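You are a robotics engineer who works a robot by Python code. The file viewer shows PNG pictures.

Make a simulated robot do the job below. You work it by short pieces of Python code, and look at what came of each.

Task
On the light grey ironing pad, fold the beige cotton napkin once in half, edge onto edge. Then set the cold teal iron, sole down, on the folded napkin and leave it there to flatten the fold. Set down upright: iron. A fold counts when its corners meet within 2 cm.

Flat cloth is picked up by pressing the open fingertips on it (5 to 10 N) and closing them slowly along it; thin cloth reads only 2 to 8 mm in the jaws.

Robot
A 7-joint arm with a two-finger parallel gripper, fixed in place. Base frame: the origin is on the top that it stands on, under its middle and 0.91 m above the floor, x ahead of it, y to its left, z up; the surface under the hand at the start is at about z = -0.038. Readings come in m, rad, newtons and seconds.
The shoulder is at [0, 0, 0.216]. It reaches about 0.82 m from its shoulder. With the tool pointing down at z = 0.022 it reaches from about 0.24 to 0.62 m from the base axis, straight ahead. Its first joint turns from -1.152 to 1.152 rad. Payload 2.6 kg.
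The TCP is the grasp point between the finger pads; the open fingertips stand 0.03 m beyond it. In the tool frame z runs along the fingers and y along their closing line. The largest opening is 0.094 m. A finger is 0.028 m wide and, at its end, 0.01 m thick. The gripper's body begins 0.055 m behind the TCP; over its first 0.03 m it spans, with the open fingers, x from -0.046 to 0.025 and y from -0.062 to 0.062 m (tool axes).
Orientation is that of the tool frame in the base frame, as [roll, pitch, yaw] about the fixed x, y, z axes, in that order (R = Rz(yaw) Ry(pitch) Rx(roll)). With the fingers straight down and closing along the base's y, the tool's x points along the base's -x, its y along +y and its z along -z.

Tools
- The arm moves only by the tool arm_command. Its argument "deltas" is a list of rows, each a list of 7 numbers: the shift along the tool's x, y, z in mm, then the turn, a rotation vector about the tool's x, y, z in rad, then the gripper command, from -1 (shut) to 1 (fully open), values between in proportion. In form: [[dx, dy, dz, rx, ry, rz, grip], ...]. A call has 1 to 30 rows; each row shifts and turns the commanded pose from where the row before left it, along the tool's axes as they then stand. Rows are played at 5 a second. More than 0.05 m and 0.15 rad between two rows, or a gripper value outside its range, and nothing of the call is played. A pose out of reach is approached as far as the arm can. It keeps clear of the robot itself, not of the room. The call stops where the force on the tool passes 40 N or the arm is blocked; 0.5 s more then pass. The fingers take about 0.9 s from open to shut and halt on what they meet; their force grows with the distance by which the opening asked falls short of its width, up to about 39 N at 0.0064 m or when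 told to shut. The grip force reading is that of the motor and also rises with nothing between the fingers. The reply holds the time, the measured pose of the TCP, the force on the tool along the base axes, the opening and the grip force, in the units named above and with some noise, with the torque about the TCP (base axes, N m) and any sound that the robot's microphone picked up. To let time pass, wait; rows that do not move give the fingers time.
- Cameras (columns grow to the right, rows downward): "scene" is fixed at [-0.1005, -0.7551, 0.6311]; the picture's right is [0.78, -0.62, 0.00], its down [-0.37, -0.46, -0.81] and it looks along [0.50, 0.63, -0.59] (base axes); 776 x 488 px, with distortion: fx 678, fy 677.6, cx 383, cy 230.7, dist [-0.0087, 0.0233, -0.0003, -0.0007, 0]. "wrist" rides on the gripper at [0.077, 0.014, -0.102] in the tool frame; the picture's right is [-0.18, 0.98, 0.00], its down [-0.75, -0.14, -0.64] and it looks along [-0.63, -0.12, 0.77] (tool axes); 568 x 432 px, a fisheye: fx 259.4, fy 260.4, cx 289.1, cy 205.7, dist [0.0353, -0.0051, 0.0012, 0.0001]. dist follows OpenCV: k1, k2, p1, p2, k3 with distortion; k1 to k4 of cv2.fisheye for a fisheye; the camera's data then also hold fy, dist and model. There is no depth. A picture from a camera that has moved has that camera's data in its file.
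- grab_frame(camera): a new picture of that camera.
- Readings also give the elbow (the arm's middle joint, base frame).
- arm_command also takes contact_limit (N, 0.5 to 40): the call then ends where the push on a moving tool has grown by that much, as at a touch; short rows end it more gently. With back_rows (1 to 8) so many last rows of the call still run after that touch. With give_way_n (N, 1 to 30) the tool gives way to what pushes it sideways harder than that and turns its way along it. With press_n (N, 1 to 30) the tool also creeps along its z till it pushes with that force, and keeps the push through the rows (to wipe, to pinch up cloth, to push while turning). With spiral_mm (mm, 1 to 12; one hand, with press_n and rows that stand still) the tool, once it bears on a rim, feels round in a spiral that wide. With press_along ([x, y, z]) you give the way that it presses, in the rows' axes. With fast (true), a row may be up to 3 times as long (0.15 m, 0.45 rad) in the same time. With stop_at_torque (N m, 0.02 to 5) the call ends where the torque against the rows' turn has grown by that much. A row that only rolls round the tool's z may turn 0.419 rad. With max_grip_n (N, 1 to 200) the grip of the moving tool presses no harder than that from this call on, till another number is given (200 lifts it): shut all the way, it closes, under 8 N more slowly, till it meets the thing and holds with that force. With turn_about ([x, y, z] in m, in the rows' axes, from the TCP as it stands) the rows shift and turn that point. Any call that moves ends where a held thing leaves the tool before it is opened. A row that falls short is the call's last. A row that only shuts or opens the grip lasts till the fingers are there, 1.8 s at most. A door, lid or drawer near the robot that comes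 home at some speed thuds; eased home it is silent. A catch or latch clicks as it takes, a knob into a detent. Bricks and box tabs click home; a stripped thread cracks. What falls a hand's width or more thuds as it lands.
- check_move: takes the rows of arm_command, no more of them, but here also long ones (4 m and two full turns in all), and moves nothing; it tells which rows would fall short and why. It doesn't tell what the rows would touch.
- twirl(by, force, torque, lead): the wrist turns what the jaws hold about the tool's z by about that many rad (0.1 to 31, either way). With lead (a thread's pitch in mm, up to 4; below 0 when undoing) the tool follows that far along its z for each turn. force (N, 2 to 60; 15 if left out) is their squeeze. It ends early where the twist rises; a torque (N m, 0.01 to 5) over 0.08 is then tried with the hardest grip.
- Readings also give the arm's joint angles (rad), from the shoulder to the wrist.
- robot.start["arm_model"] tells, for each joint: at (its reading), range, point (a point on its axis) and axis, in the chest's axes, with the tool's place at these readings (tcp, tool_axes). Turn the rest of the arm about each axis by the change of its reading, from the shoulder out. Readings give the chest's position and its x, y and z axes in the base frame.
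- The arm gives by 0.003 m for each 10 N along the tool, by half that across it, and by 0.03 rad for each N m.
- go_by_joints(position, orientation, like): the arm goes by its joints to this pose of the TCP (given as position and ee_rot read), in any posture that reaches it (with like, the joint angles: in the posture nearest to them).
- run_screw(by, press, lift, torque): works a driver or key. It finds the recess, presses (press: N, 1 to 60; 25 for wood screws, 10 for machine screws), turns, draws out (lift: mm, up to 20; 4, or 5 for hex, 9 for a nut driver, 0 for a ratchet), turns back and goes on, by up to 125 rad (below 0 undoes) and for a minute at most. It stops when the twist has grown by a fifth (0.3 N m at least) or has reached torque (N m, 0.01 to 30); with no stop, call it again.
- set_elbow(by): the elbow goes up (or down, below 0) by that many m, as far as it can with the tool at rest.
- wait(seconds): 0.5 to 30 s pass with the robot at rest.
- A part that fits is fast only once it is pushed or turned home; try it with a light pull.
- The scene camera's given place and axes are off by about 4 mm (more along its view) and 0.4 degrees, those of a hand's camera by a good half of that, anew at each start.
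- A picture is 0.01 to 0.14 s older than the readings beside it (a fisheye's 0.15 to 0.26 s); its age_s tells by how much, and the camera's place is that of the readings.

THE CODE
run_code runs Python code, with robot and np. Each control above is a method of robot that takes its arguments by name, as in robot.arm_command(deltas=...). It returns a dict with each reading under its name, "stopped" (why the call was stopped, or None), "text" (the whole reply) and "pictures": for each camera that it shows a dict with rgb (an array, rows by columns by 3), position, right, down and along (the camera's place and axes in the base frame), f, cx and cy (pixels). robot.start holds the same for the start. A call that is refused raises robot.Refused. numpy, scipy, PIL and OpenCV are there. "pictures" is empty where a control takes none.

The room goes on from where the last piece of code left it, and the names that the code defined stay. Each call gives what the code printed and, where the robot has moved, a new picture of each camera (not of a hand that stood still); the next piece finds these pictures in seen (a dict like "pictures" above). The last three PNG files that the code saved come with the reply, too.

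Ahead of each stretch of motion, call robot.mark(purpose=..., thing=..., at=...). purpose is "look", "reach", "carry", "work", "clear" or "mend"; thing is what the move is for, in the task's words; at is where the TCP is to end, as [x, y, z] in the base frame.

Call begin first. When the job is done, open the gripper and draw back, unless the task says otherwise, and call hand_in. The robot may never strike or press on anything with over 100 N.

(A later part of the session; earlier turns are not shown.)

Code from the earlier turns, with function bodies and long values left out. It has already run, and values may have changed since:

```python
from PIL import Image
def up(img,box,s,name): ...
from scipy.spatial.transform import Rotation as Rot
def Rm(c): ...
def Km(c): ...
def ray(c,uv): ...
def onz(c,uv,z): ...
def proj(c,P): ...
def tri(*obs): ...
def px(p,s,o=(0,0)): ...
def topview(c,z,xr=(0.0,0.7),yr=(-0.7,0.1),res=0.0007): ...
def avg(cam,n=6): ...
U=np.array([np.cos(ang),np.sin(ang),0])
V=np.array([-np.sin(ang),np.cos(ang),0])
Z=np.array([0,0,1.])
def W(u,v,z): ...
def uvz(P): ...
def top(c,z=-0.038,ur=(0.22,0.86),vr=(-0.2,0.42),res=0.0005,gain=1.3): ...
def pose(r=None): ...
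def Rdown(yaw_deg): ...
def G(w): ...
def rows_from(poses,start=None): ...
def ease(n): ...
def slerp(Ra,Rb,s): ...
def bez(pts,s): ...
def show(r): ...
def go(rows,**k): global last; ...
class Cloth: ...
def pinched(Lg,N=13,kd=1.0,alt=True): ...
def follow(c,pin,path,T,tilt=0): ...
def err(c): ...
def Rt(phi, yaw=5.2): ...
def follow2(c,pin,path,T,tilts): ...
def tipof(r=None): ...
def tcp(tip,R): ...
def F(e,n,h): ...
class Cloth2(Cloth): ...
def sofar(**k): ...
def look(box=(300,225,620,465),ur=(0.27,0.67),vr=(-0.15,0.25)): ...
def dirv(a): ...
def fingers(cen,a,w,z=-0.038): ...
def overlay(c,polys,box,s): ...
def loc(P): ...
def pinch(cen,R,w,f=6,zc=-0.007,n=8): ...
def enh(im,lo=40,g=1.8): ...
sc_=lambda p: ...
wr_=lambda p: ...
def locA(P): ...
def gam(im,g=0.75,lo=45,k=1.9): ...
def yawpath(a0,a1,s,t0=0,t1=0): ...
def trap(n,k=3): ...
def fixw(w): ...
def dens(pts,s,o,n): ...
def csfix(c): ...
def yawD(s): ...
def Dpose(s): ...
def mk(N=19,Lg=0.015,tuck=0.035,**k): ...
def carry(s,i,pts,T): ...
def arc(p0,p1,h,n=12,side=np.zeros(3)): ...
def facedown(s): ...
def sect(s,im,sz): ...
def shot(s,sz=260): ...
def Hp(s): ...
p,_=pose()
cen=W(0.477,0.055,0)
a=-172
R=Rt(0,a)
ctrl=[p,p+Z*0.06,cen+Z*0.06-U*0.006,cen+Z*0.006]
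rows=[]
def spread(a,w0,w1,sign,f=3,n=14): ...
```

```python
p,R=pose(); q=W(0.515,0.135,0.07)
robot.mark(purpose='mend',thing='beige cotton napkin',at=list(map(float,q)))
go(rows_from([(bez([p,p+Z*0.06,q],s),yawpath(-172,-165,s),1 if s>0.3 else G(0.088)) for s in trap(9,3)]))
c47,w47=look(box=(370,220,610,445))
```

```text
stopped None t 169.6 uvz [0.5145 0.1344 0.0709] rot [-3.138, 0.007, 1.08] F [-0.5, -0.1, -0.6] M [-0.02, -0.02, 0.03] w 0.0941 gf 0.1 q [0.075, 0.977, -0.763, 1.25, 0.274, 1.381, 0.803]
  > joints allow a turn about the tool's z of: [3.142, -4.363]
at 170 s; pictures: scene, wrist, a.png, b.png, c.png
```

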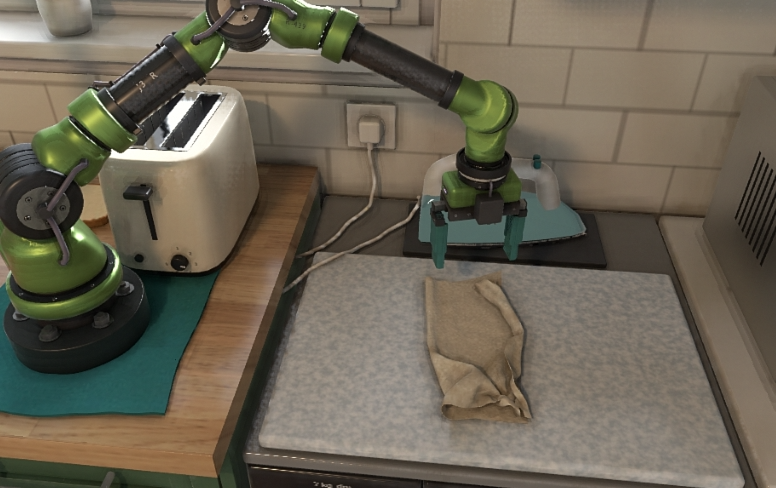

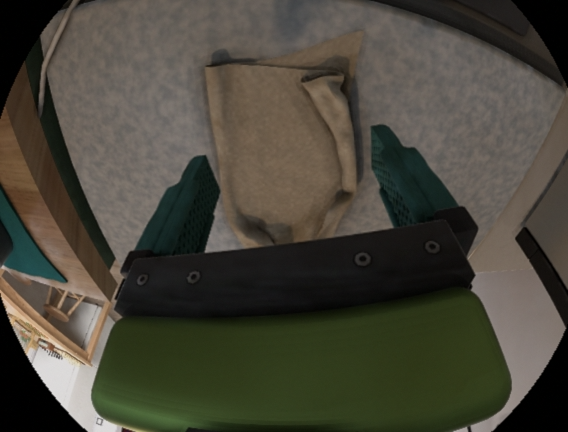

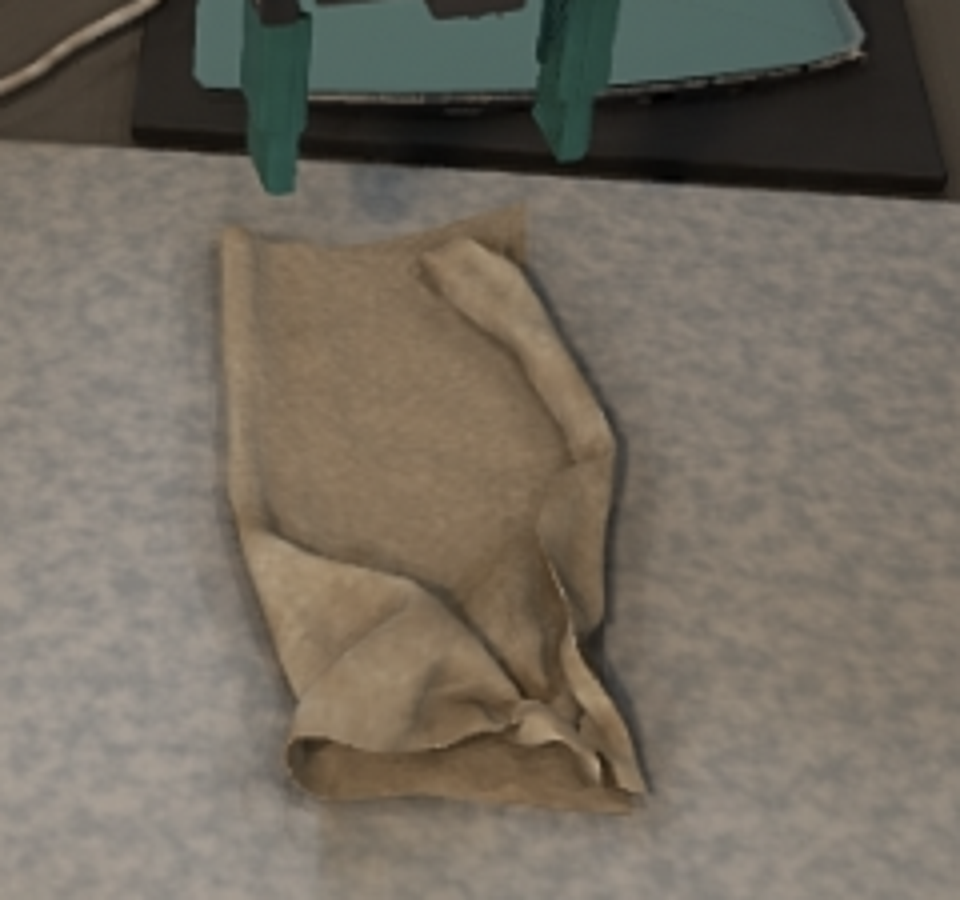

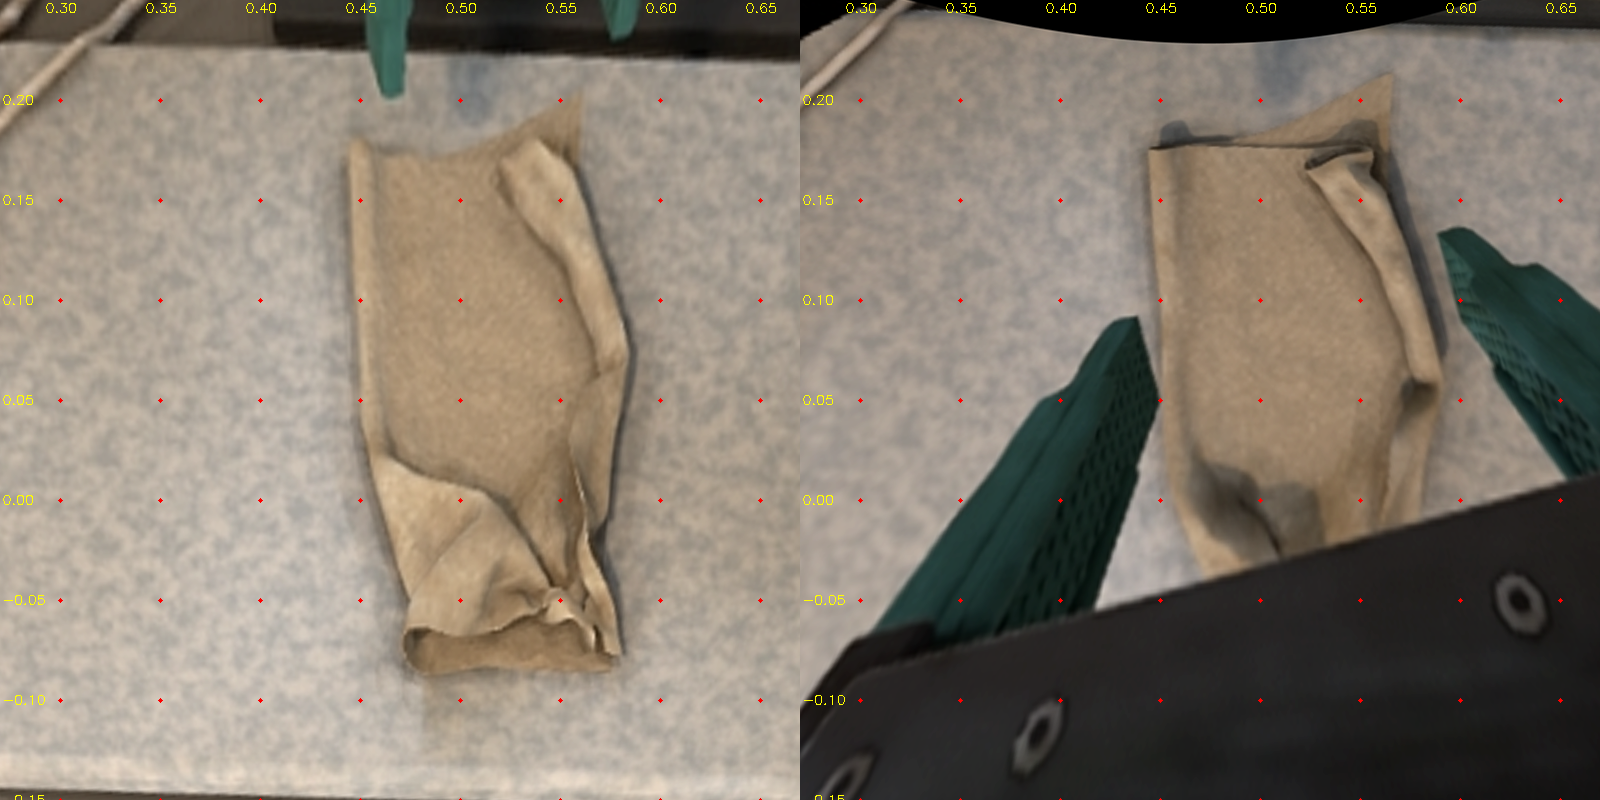

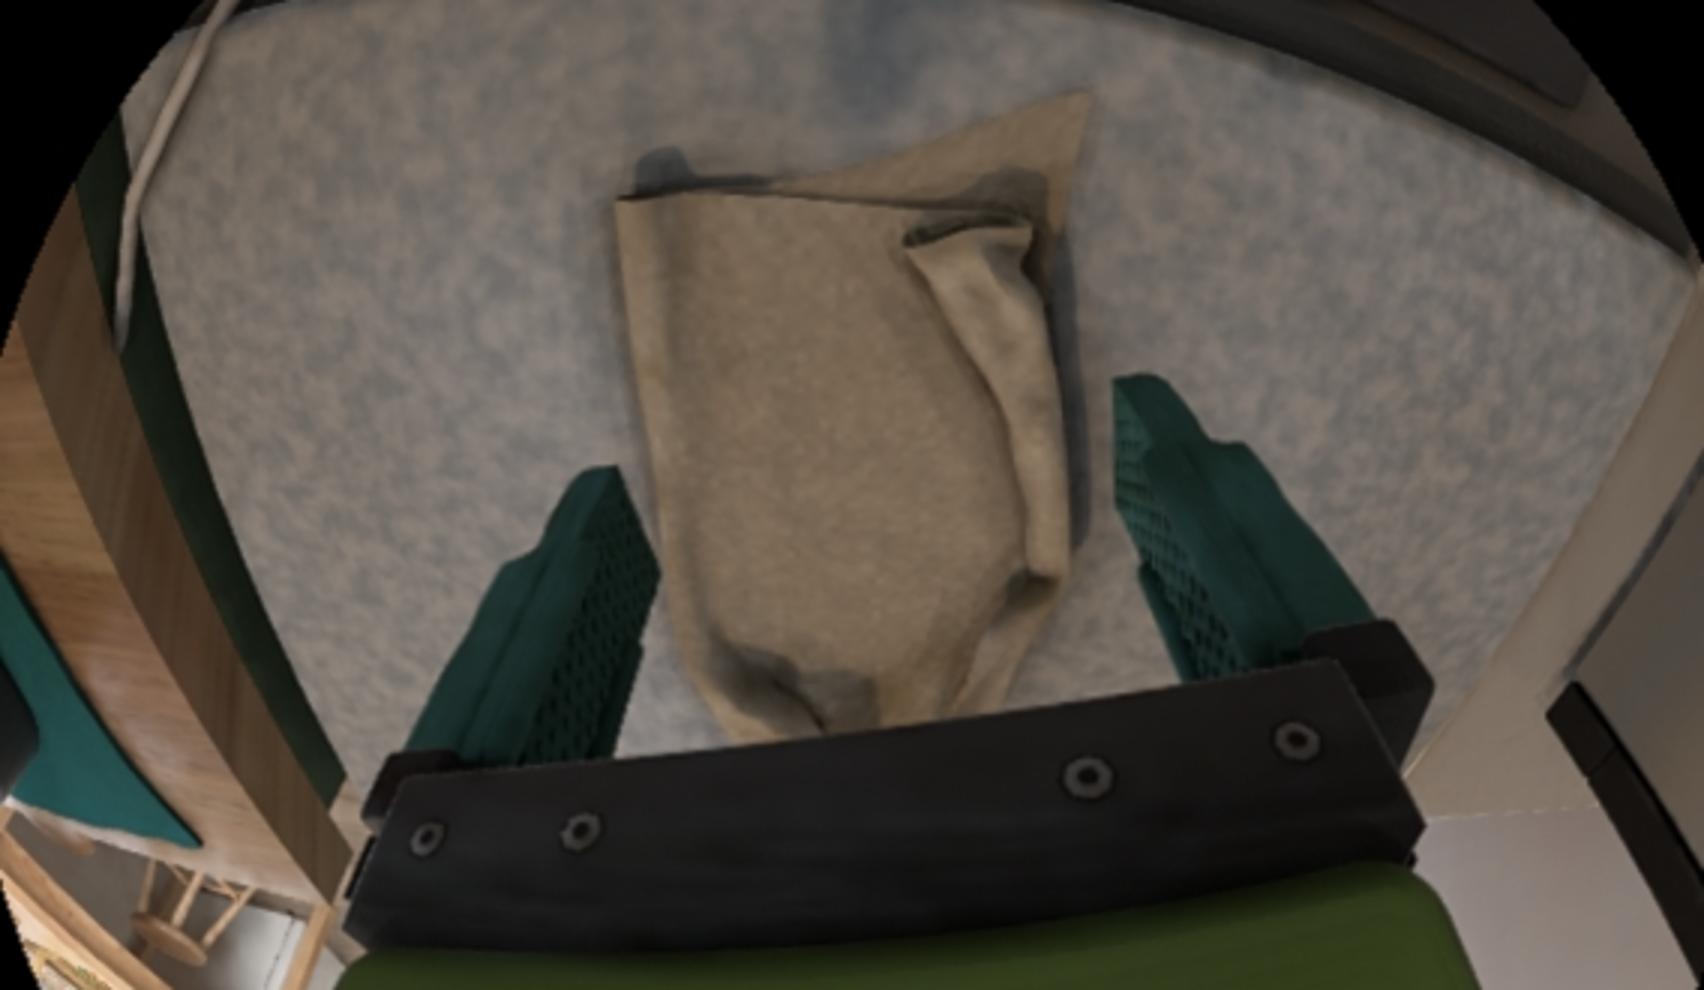

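```python
def touch(cen,a,tilt,a_from,n=9,f=3,g=-1,ctrl=None,zl=-0.003,t_from=0):
    p,_=pose(); R=Rt(tilt,a)
    robot.mark(purpose='mend',thing='beige cotton napkin',at=list(map(float,cen+Z*-0.006)))
    ctrl=ctrl or [p,cen+Z*p[2],cen+Z*0.035,cen+Z*0.006]
    rows=[(bez(ctrl,s),yawpath(a_from,a,min(1,s*1.3),t_from,tilt),g) for s in trap(n,2)]
    go(rows_from(rows+[(cen+Z*0.001,R,g),(cen+Z*zl,R,g)]))
    go([[0,0,0,0,0,0,g]]*4,press_n=f)
def spread2(a,w1,shift,f=3,n=14,w0=0.0):
    # the trailing finger moves by shift; the other sweeps along dirv(a) relative to it
    p,R=pose(); S=np.linspace(0,1,n+1)
    poses=[(p+(dirv(a)*(w1-w0)/2+shift)*S[min(i-1,n)],R,G(w0+(w1-w0)*S[min(i,n)])) for i in range(1,n+3)]
    robot.mark(purpose='mend',thing='beige cotton napkin',at=list(map(float,poses[-1][0])))
    go(rows_from(poses),press_n=f)
R=Rt(1.2,-168); print('right finger higher by',(R.apply([0,1,0])*np.sign(R.apply([0,1,0])@U))[2]*0.094)
touch(W(0.507,0.157,0),-168,1.2,-165,n=7)
spread2(12,0.094,dirv(183)*0.031)
c48,w48=look(box=(370,220,610,445))
```

```text
right finger higher by 0.0019685874690355547
stopped None t 171.8 uvz [ 0.5085  0.1571 -0.004 ] rot [3.126, -0.004, 1.031] F [0.7, 0.4, -0.3] M [0.0, 0.05, -0.02] w 0.0002 gf 29.8 q [0.049, 1.096, -0.71, 1.288, 0.433, 1.185, 0.909]
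  > joints allow a turn about the tool's z of: [2.618, -4.712]
stopped None t 172.8 uvz [ 0.5081  0.1587 -0.0069] rot [3.127, -0.005, 1.031] F [-1.1, 1.2, 4.0] M [0.0, 0.04, 0.02] w 0.0002 gf 30.3 q [0.051, 1.1, -0.709, 1.286, 0.435, 1.183, 0.909]
  > mean force: [-0.27, 0.19, 1.84]
  > joints allow a turn about the tool's z of: [2.618, -4.712]
stopped None t 176.8 uvz [ 0.5245  0.1641 -0.0063] rot [3.13, 0.001, 1.033] F [-1.1, 0.1, 4.1] M [0.11, 0.16, 0.03] w 0.0938 gf 1.1 q [0.075, 1.148, -0.71, 1.171, 0.4, 1.251, 0.932]
  > joints allow a turn about the tool's z of: [2.443, -4.538]
at 177 s; pictures: scene, wrist, a.png, b.png, c.png
```

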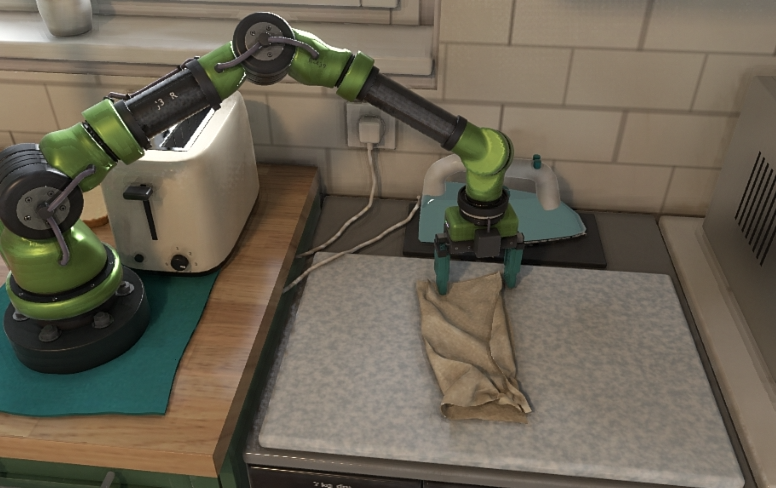

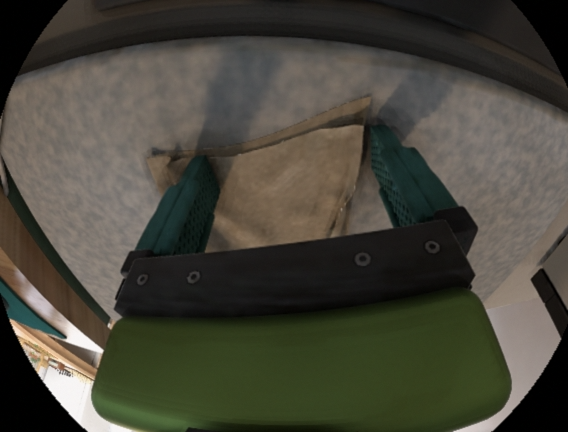

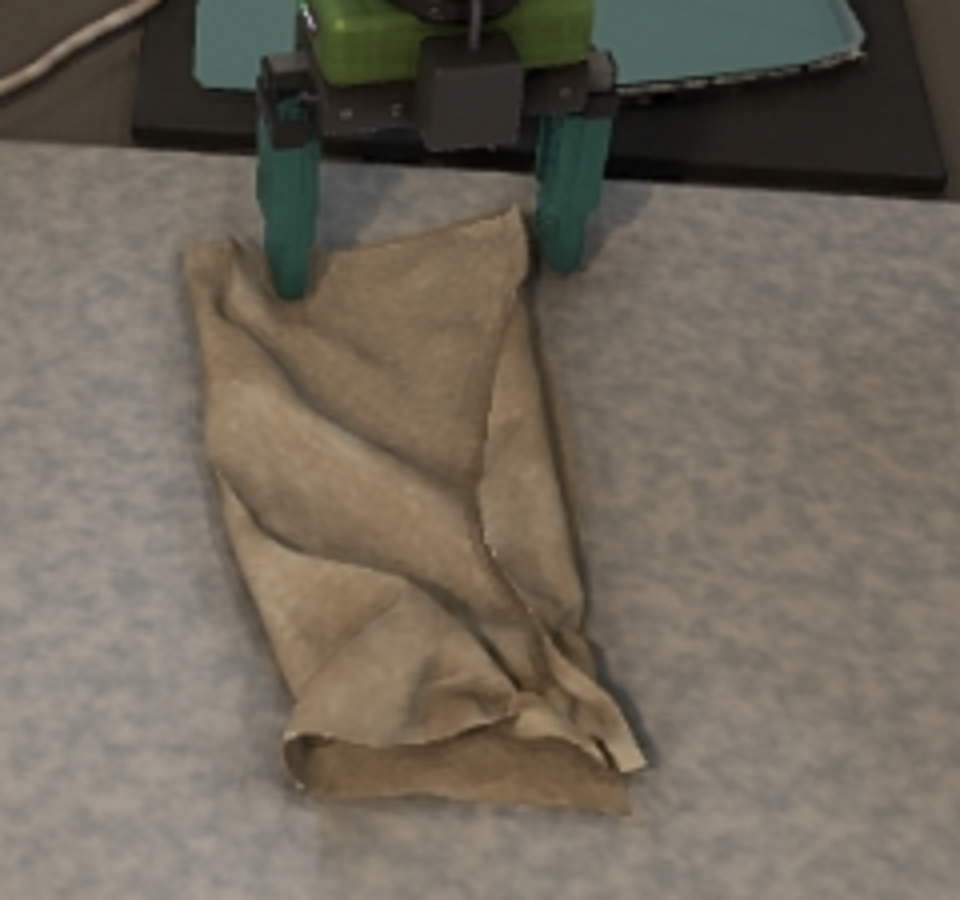

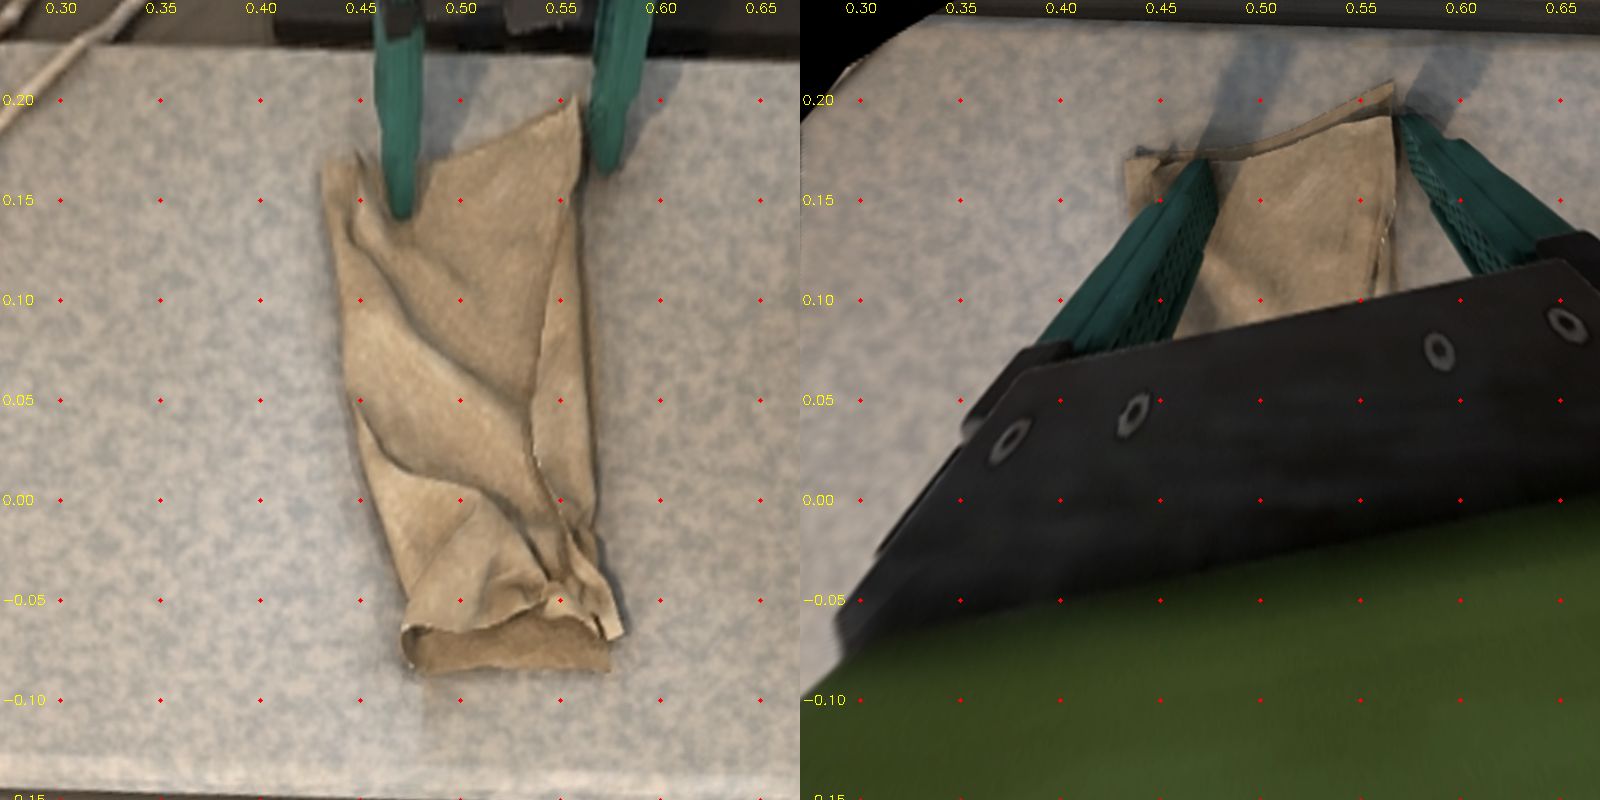

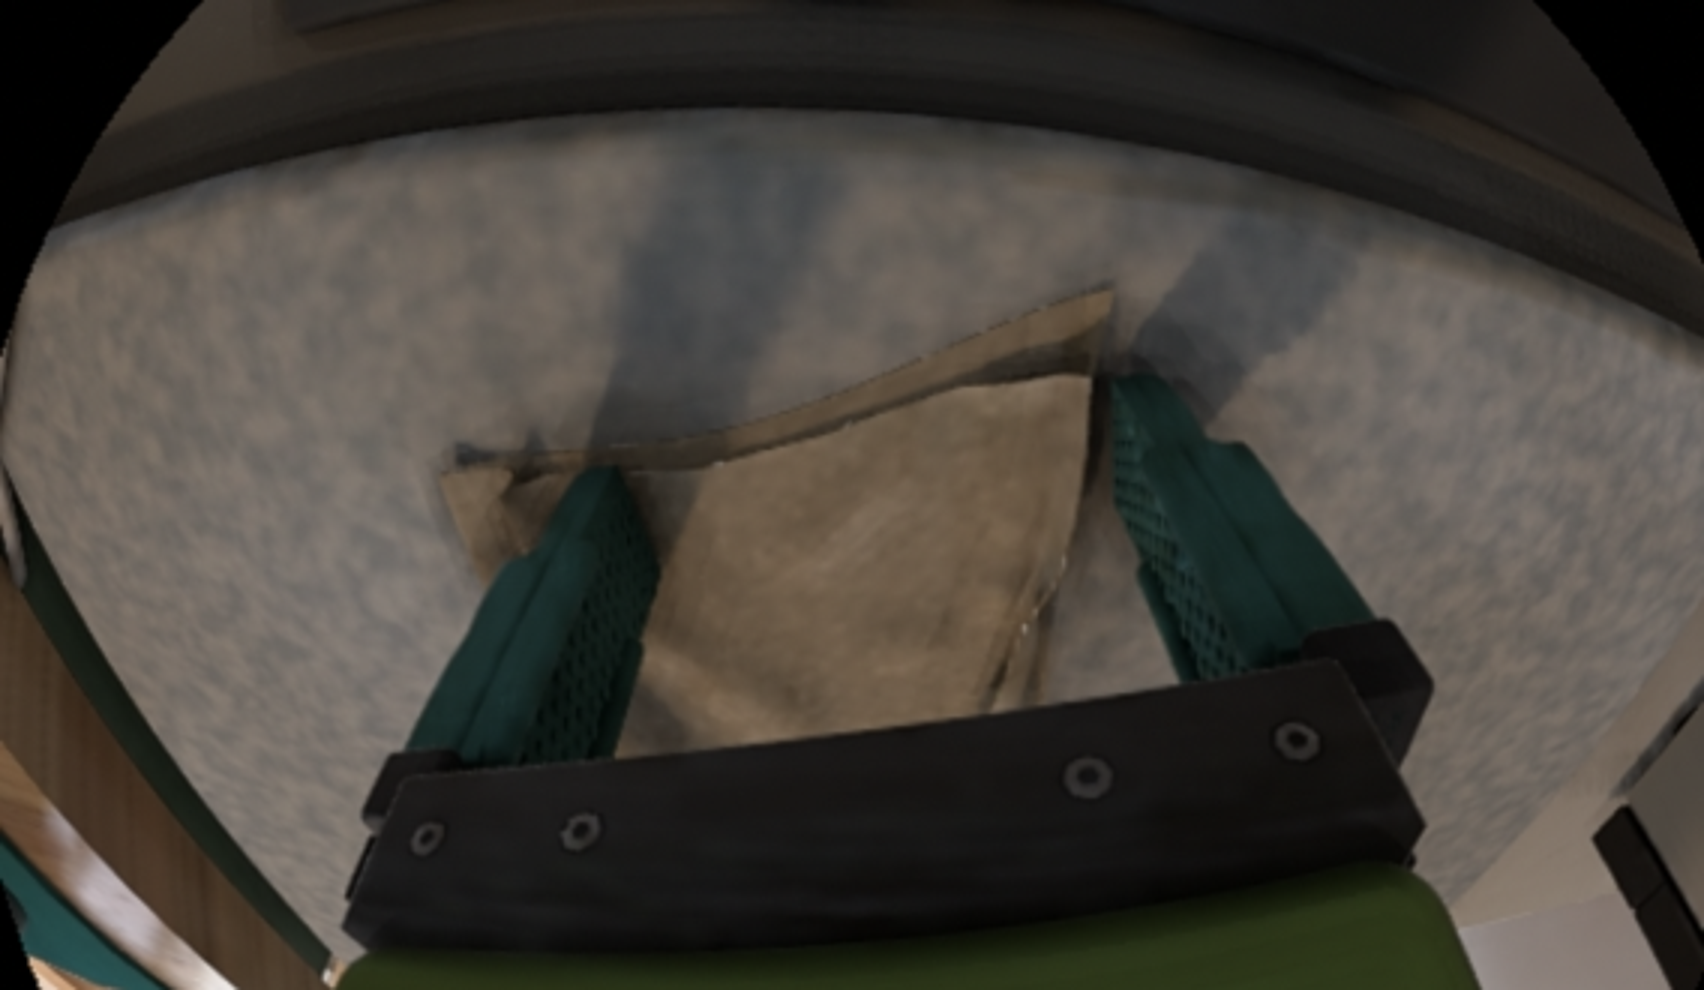

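```python
p,R=pose(); piv=p+dirv(192)*0.052
poses=[]
for s in trap(4,2):
    Q=Rot.from_euler('z',3.5*s,degrees=True)
    poses.append((piv+Q.apply(p-piv)+(V*0.006+U*0.001)*s,Q*R,1))
robot.mark(purpose='mend',thing='beige cotton napkin',at=list(map(float,poses[-1][0])))
go(rows_from(poses),press_n=3)
p,R=pose(); q=W(0.525,-0.035,0.055)
robot.mark(purpose='mend',thing='beige cotton napkin',at=list(map(float,q)))
go(rows_from([(bez([p,p+Z*0.07,q+Z*0.02,q],s),yawpath(-164.5,-184,s,1.2,1.2),1) for s in trap(13,3)]))
c49,w49=look(box=(370,220,610,445))
```

```text
stopped None t 178.0 uvz [ 0.5243  0.1741 -0.0063] rot [3.124, -0.001, 1.095] F [-1.0, -1.6, 4.2] M [0.05, 0.19, 0.06] w 0.0937 gf 0.0 q [0.072, 1.147, -0.696, 1.161, 0.391, 1.244, 0.894]
  > joints allow a turn about the tool's z of: [2.443, -4.538]
stopped None t 180.9 uvz [ 0.5256 -0.0329  0.055 ] rot [3.115, -0.004, 0.749] F [0.6, -0.1, 0.1] M [0.0, 0.0, 0.0] w 0.0937 gf 0.1 q [0.363, 0.983, -0.789, 1.328, 0.37, 1.293, 0.789]
  > joints allow a turn about the tool's z of: [3.142, -4.538]
at 181 s; pictures: scene, wrist, a.png, b.png, c.png
```

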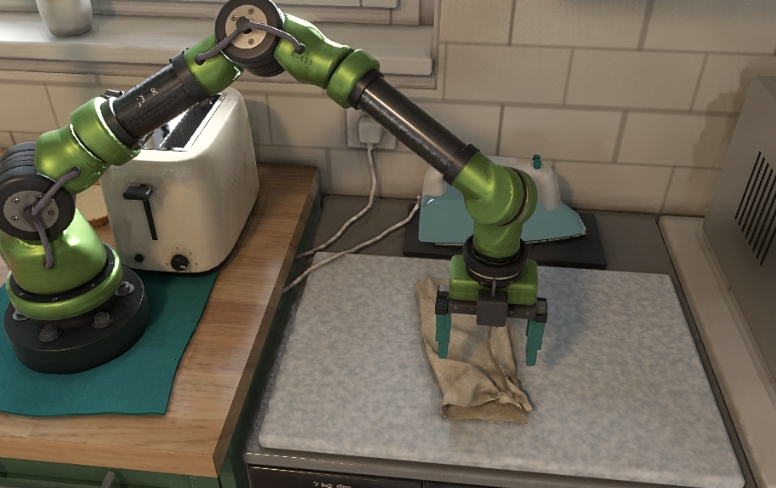

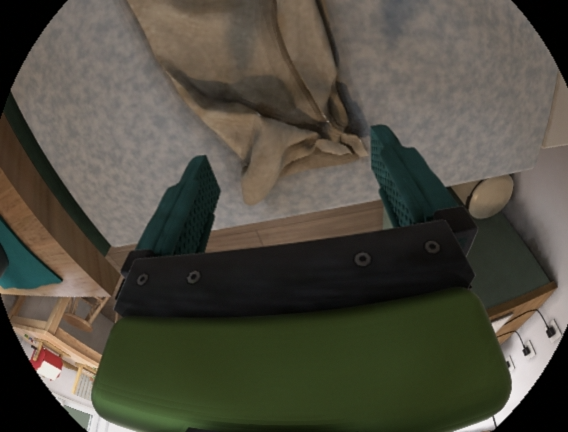

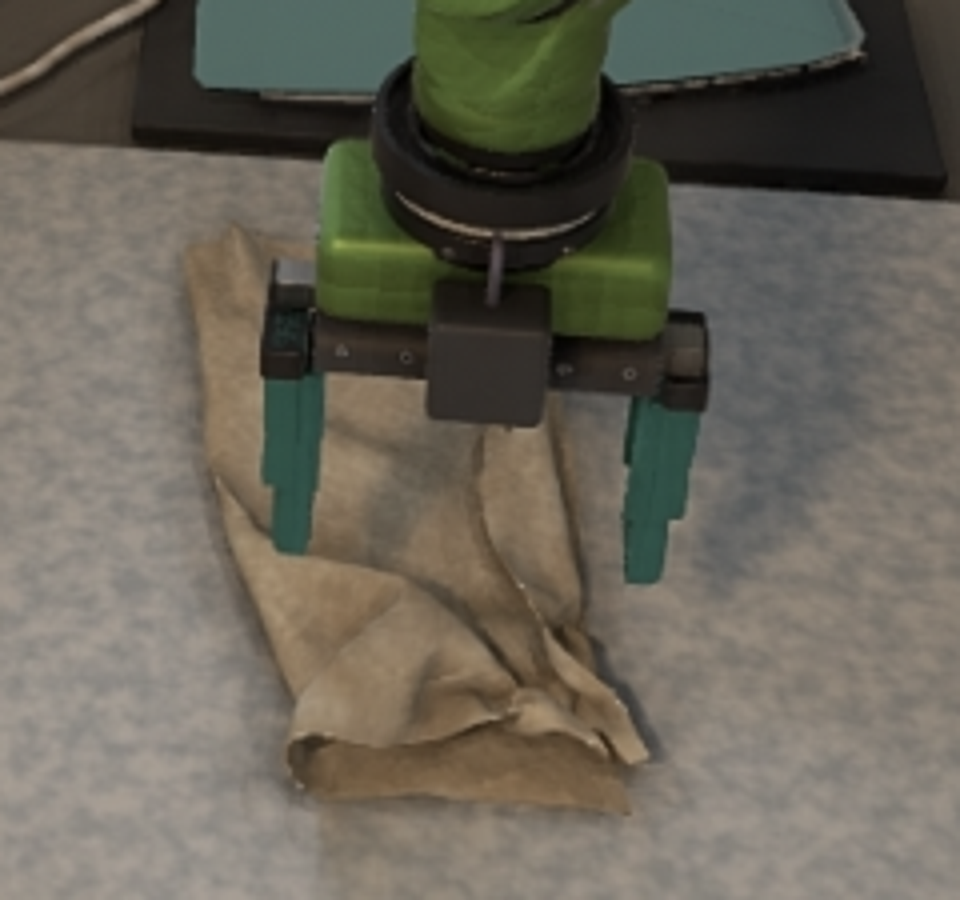

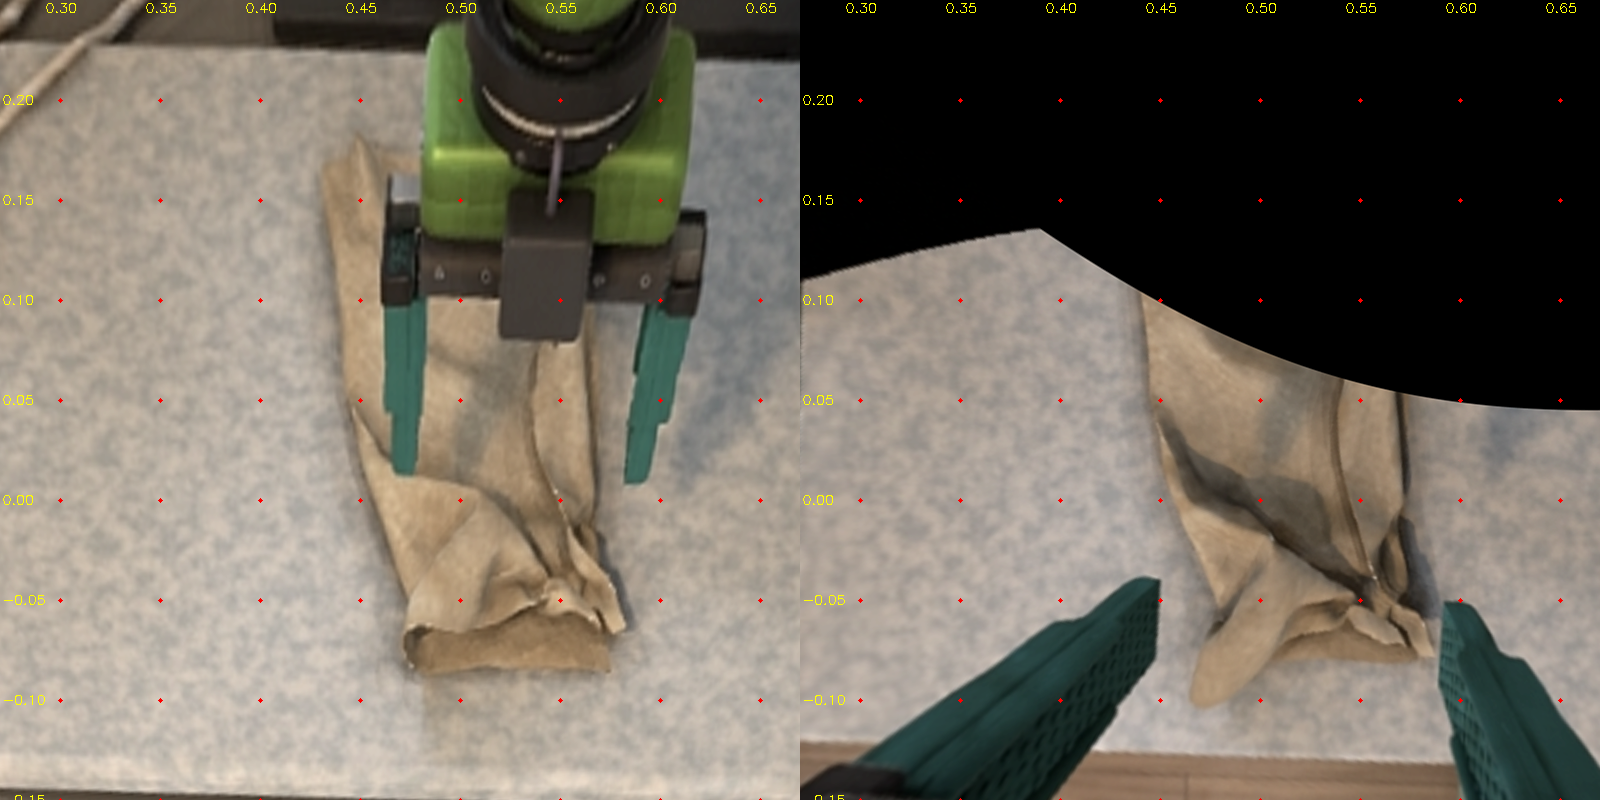

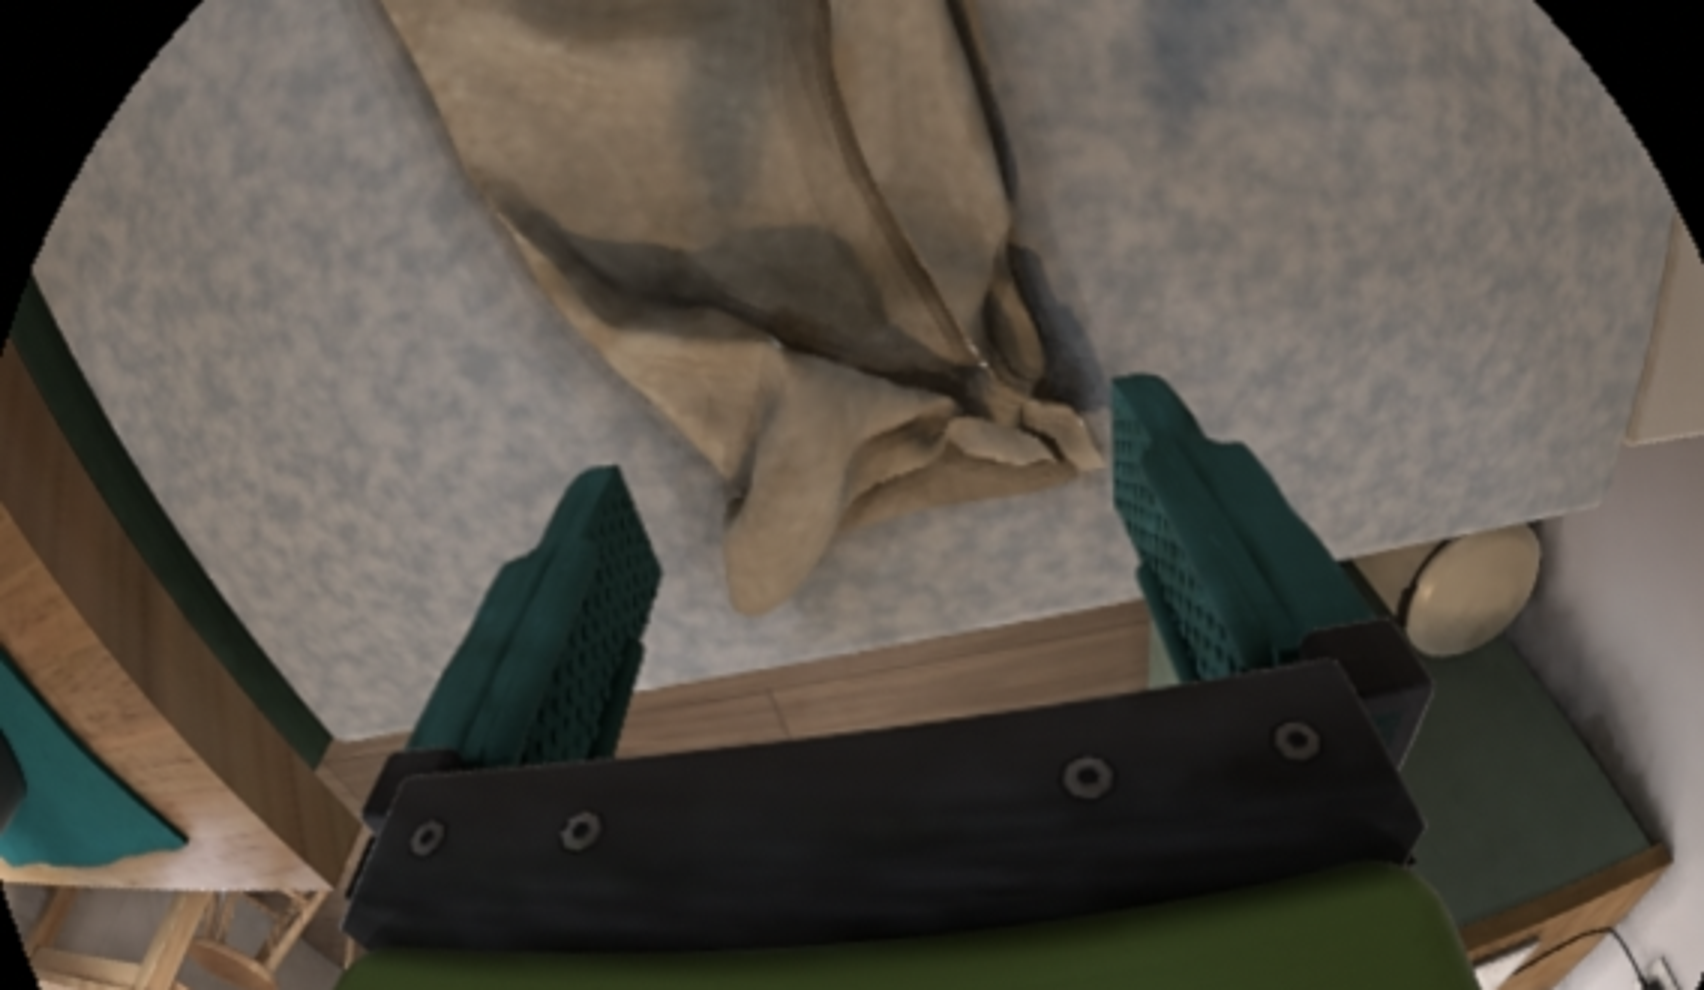

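```python
cen=W(0.519,-0.056,0)
Image.fromarray(overlay(fixw(w49),fingers(cen,-184,0.0,z=-0.032),(200,80,390,220),7)).save('d.png')
touch(cen,-184,1.2,-184,n=7,t_from=1.2)
spread2(-3,0.094,U*-0.035+V*-0.026)
c50,w50=look(box=(370,220,610,445))
```

```text
stopped None t 183.0 uvz [ 0.5157 -0.0581 -0.0034] rot [3.121, 0.0, 0.748] F [0.3, -0.2, 0.0] M [-0.01, -0.01, -0.01] w 0.0001 gf 30.6 q [0.428, 1.066, -0.733, 1.368, 0.469, 1.154, 0.749]
  > joints allow a turn about the tool's z of: [2.793, -4.538]
stopped None t 184.0 uvz [ 0.5166 -0.0563 -0.0058] rot [3.121, 0.0, 0.748] F [-0.7, 1.7, 4.4] M [0.04, 0.07, -0.01] w 0.0001 gf 30.2 q [0.429, 1.075, -0.73, 1.363, 0.473, 1.15, 0.75]
  > mean force: [-0.05, 0.04, 0.72]
  > joints allow a turn about the tool's z of: [2.793, -4.538]
stopped None t 187.6 uvz [ 0.5288 -0.0857 -0.0046] rot [3.128, -0.004, 0.743] F [0.3, 1.2, 3.9] M [0.15, 0.11, -0.07] w 0.0936 gf 0.0 q [0.511, 1.114, -0.726, 1.265, 0.442, 1.21, 0.724]
  > joints allow a turn about the tool's z of: [2.793, -4.363]
at 188 s; pictures: scene, wrist, a.png, b.png, c.png
```

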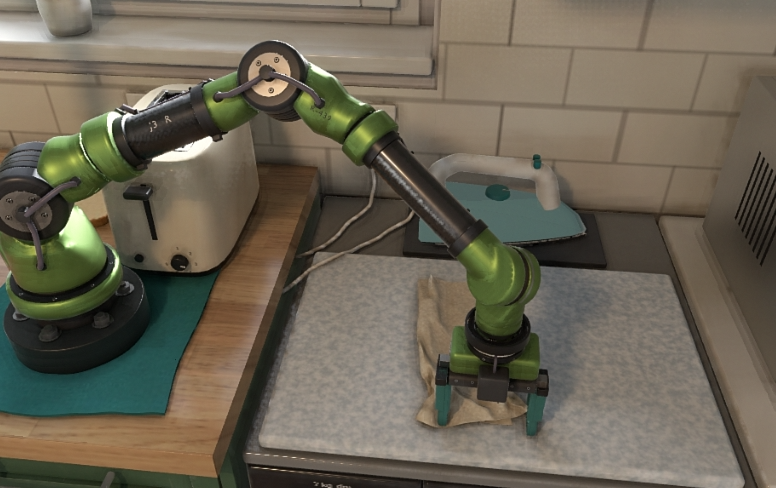

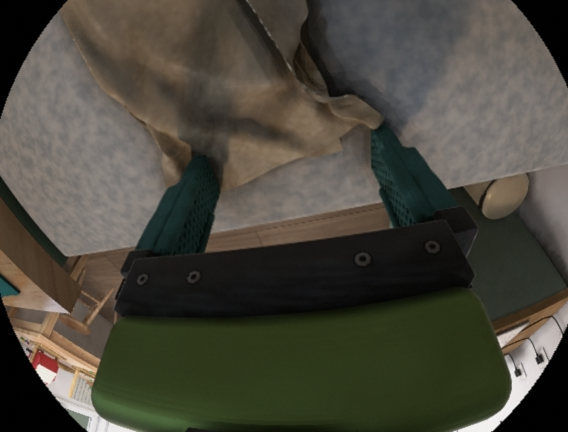

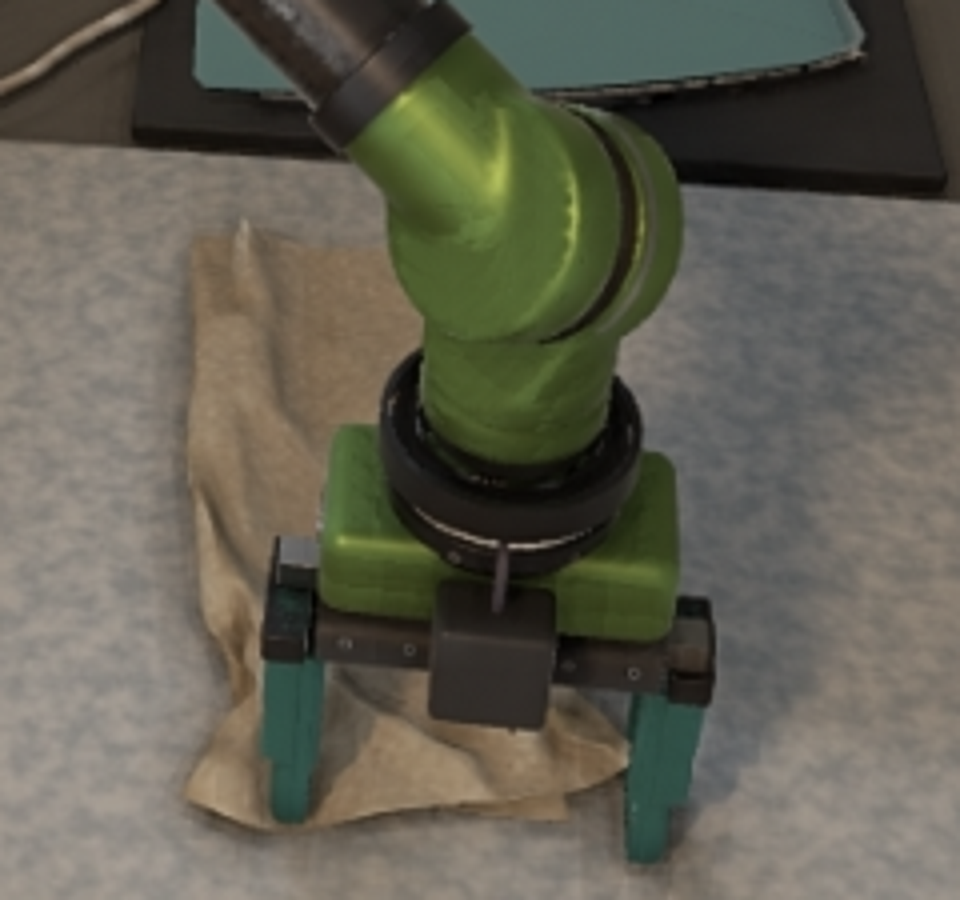

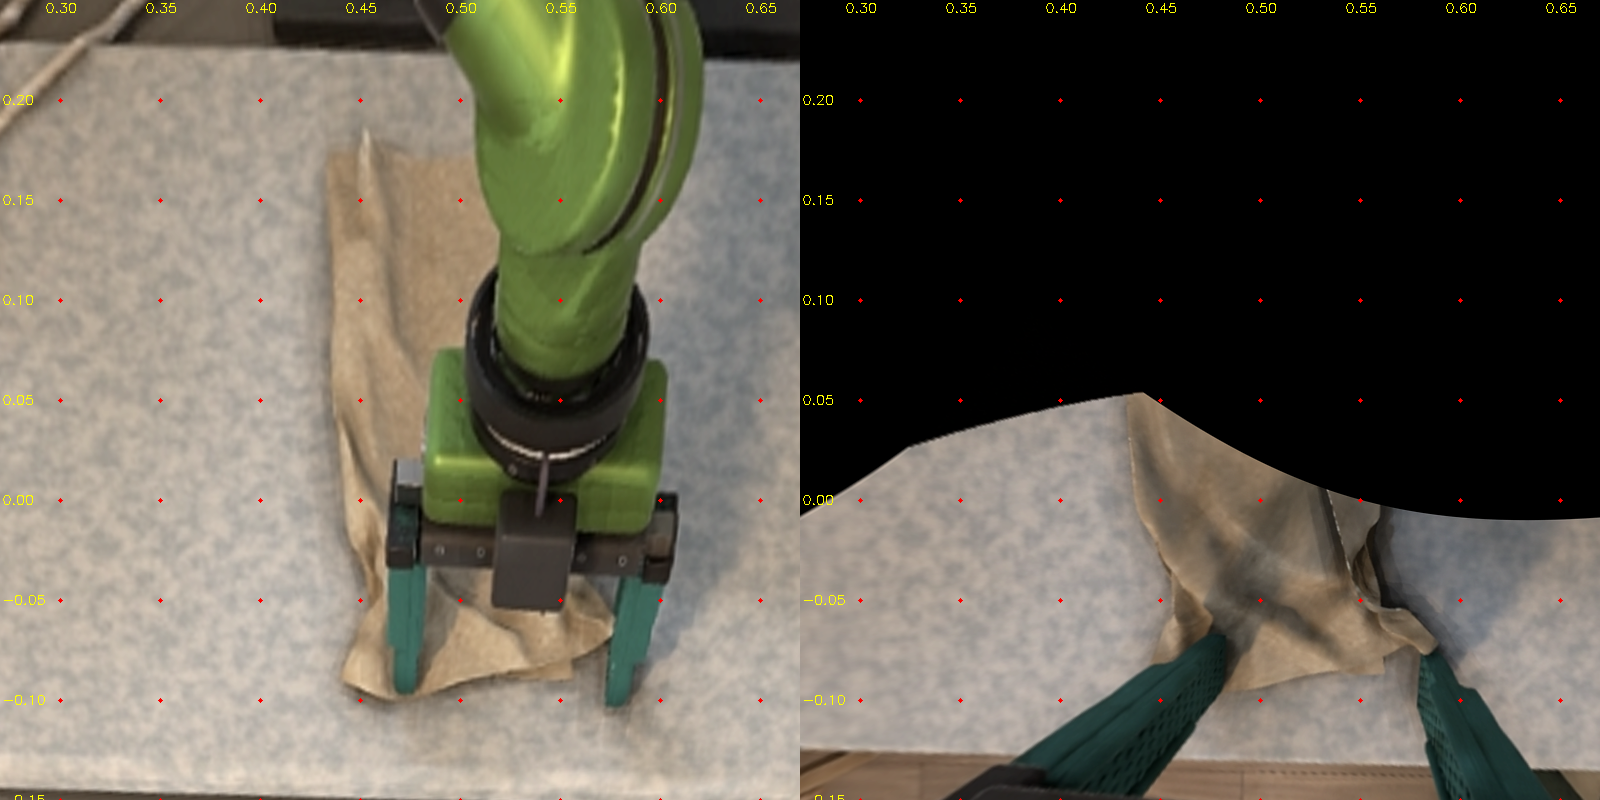

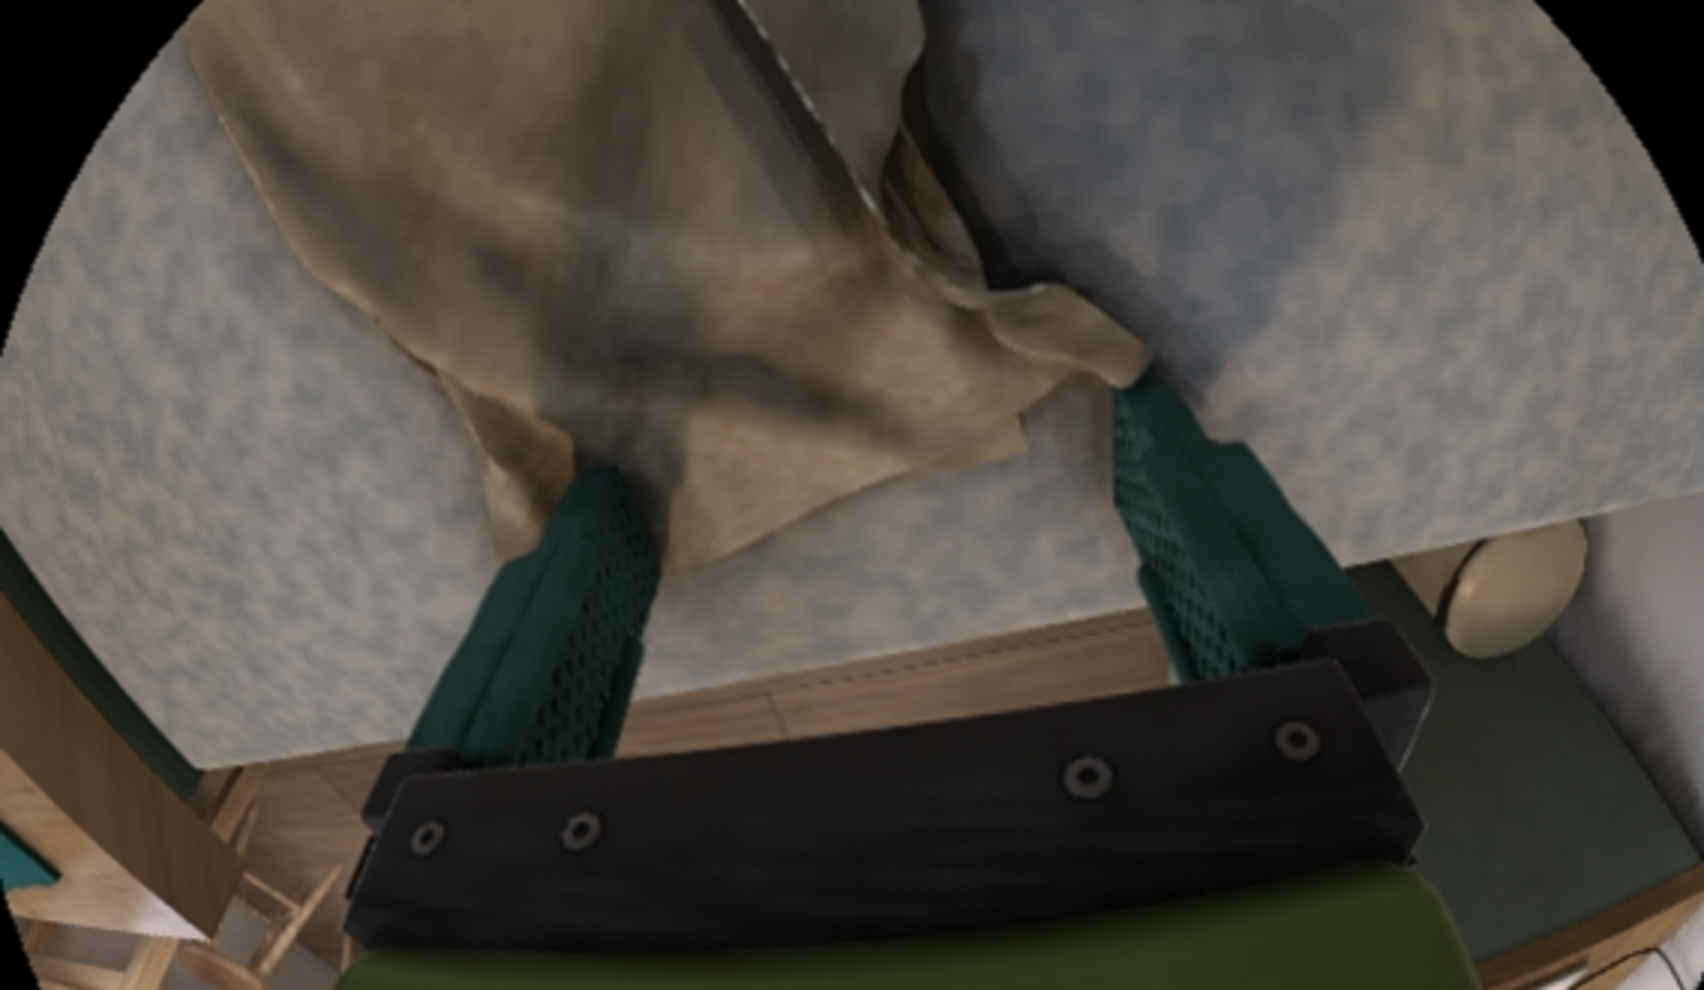

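```python
p,R=pose(); q=W(0.515,0.025,0.075)
robot.mark(purpose='mend',thing='beige cotton napkin',at=list(map(float,q)))
go(rows_from([(bez([p,p+Z*0.07-V*0.008,q],s),yawpath(-184,-176,s,1.2,1.2),1) for s in trap(10,3)]))
c51,w51=look(box=(370,220,610,445))
```

```text
stopped None t 189.9 uvz [0.5147 0.0259 0.0742] rot [3.117, 0.009, 0.886] F [0.9, -0.7, 0.6] M [0.0, 0.02, -0.04] w 0.0935 gf 0.0 q [0.236, 0.908, -0.77, 1.386, 0.304, 1.279, 0.794]
  > joints allow a turn about the tool's z of: [3.316, -4.538]
at 190 s; pictures: scene, wrist, a.png, b.png, c.png
```

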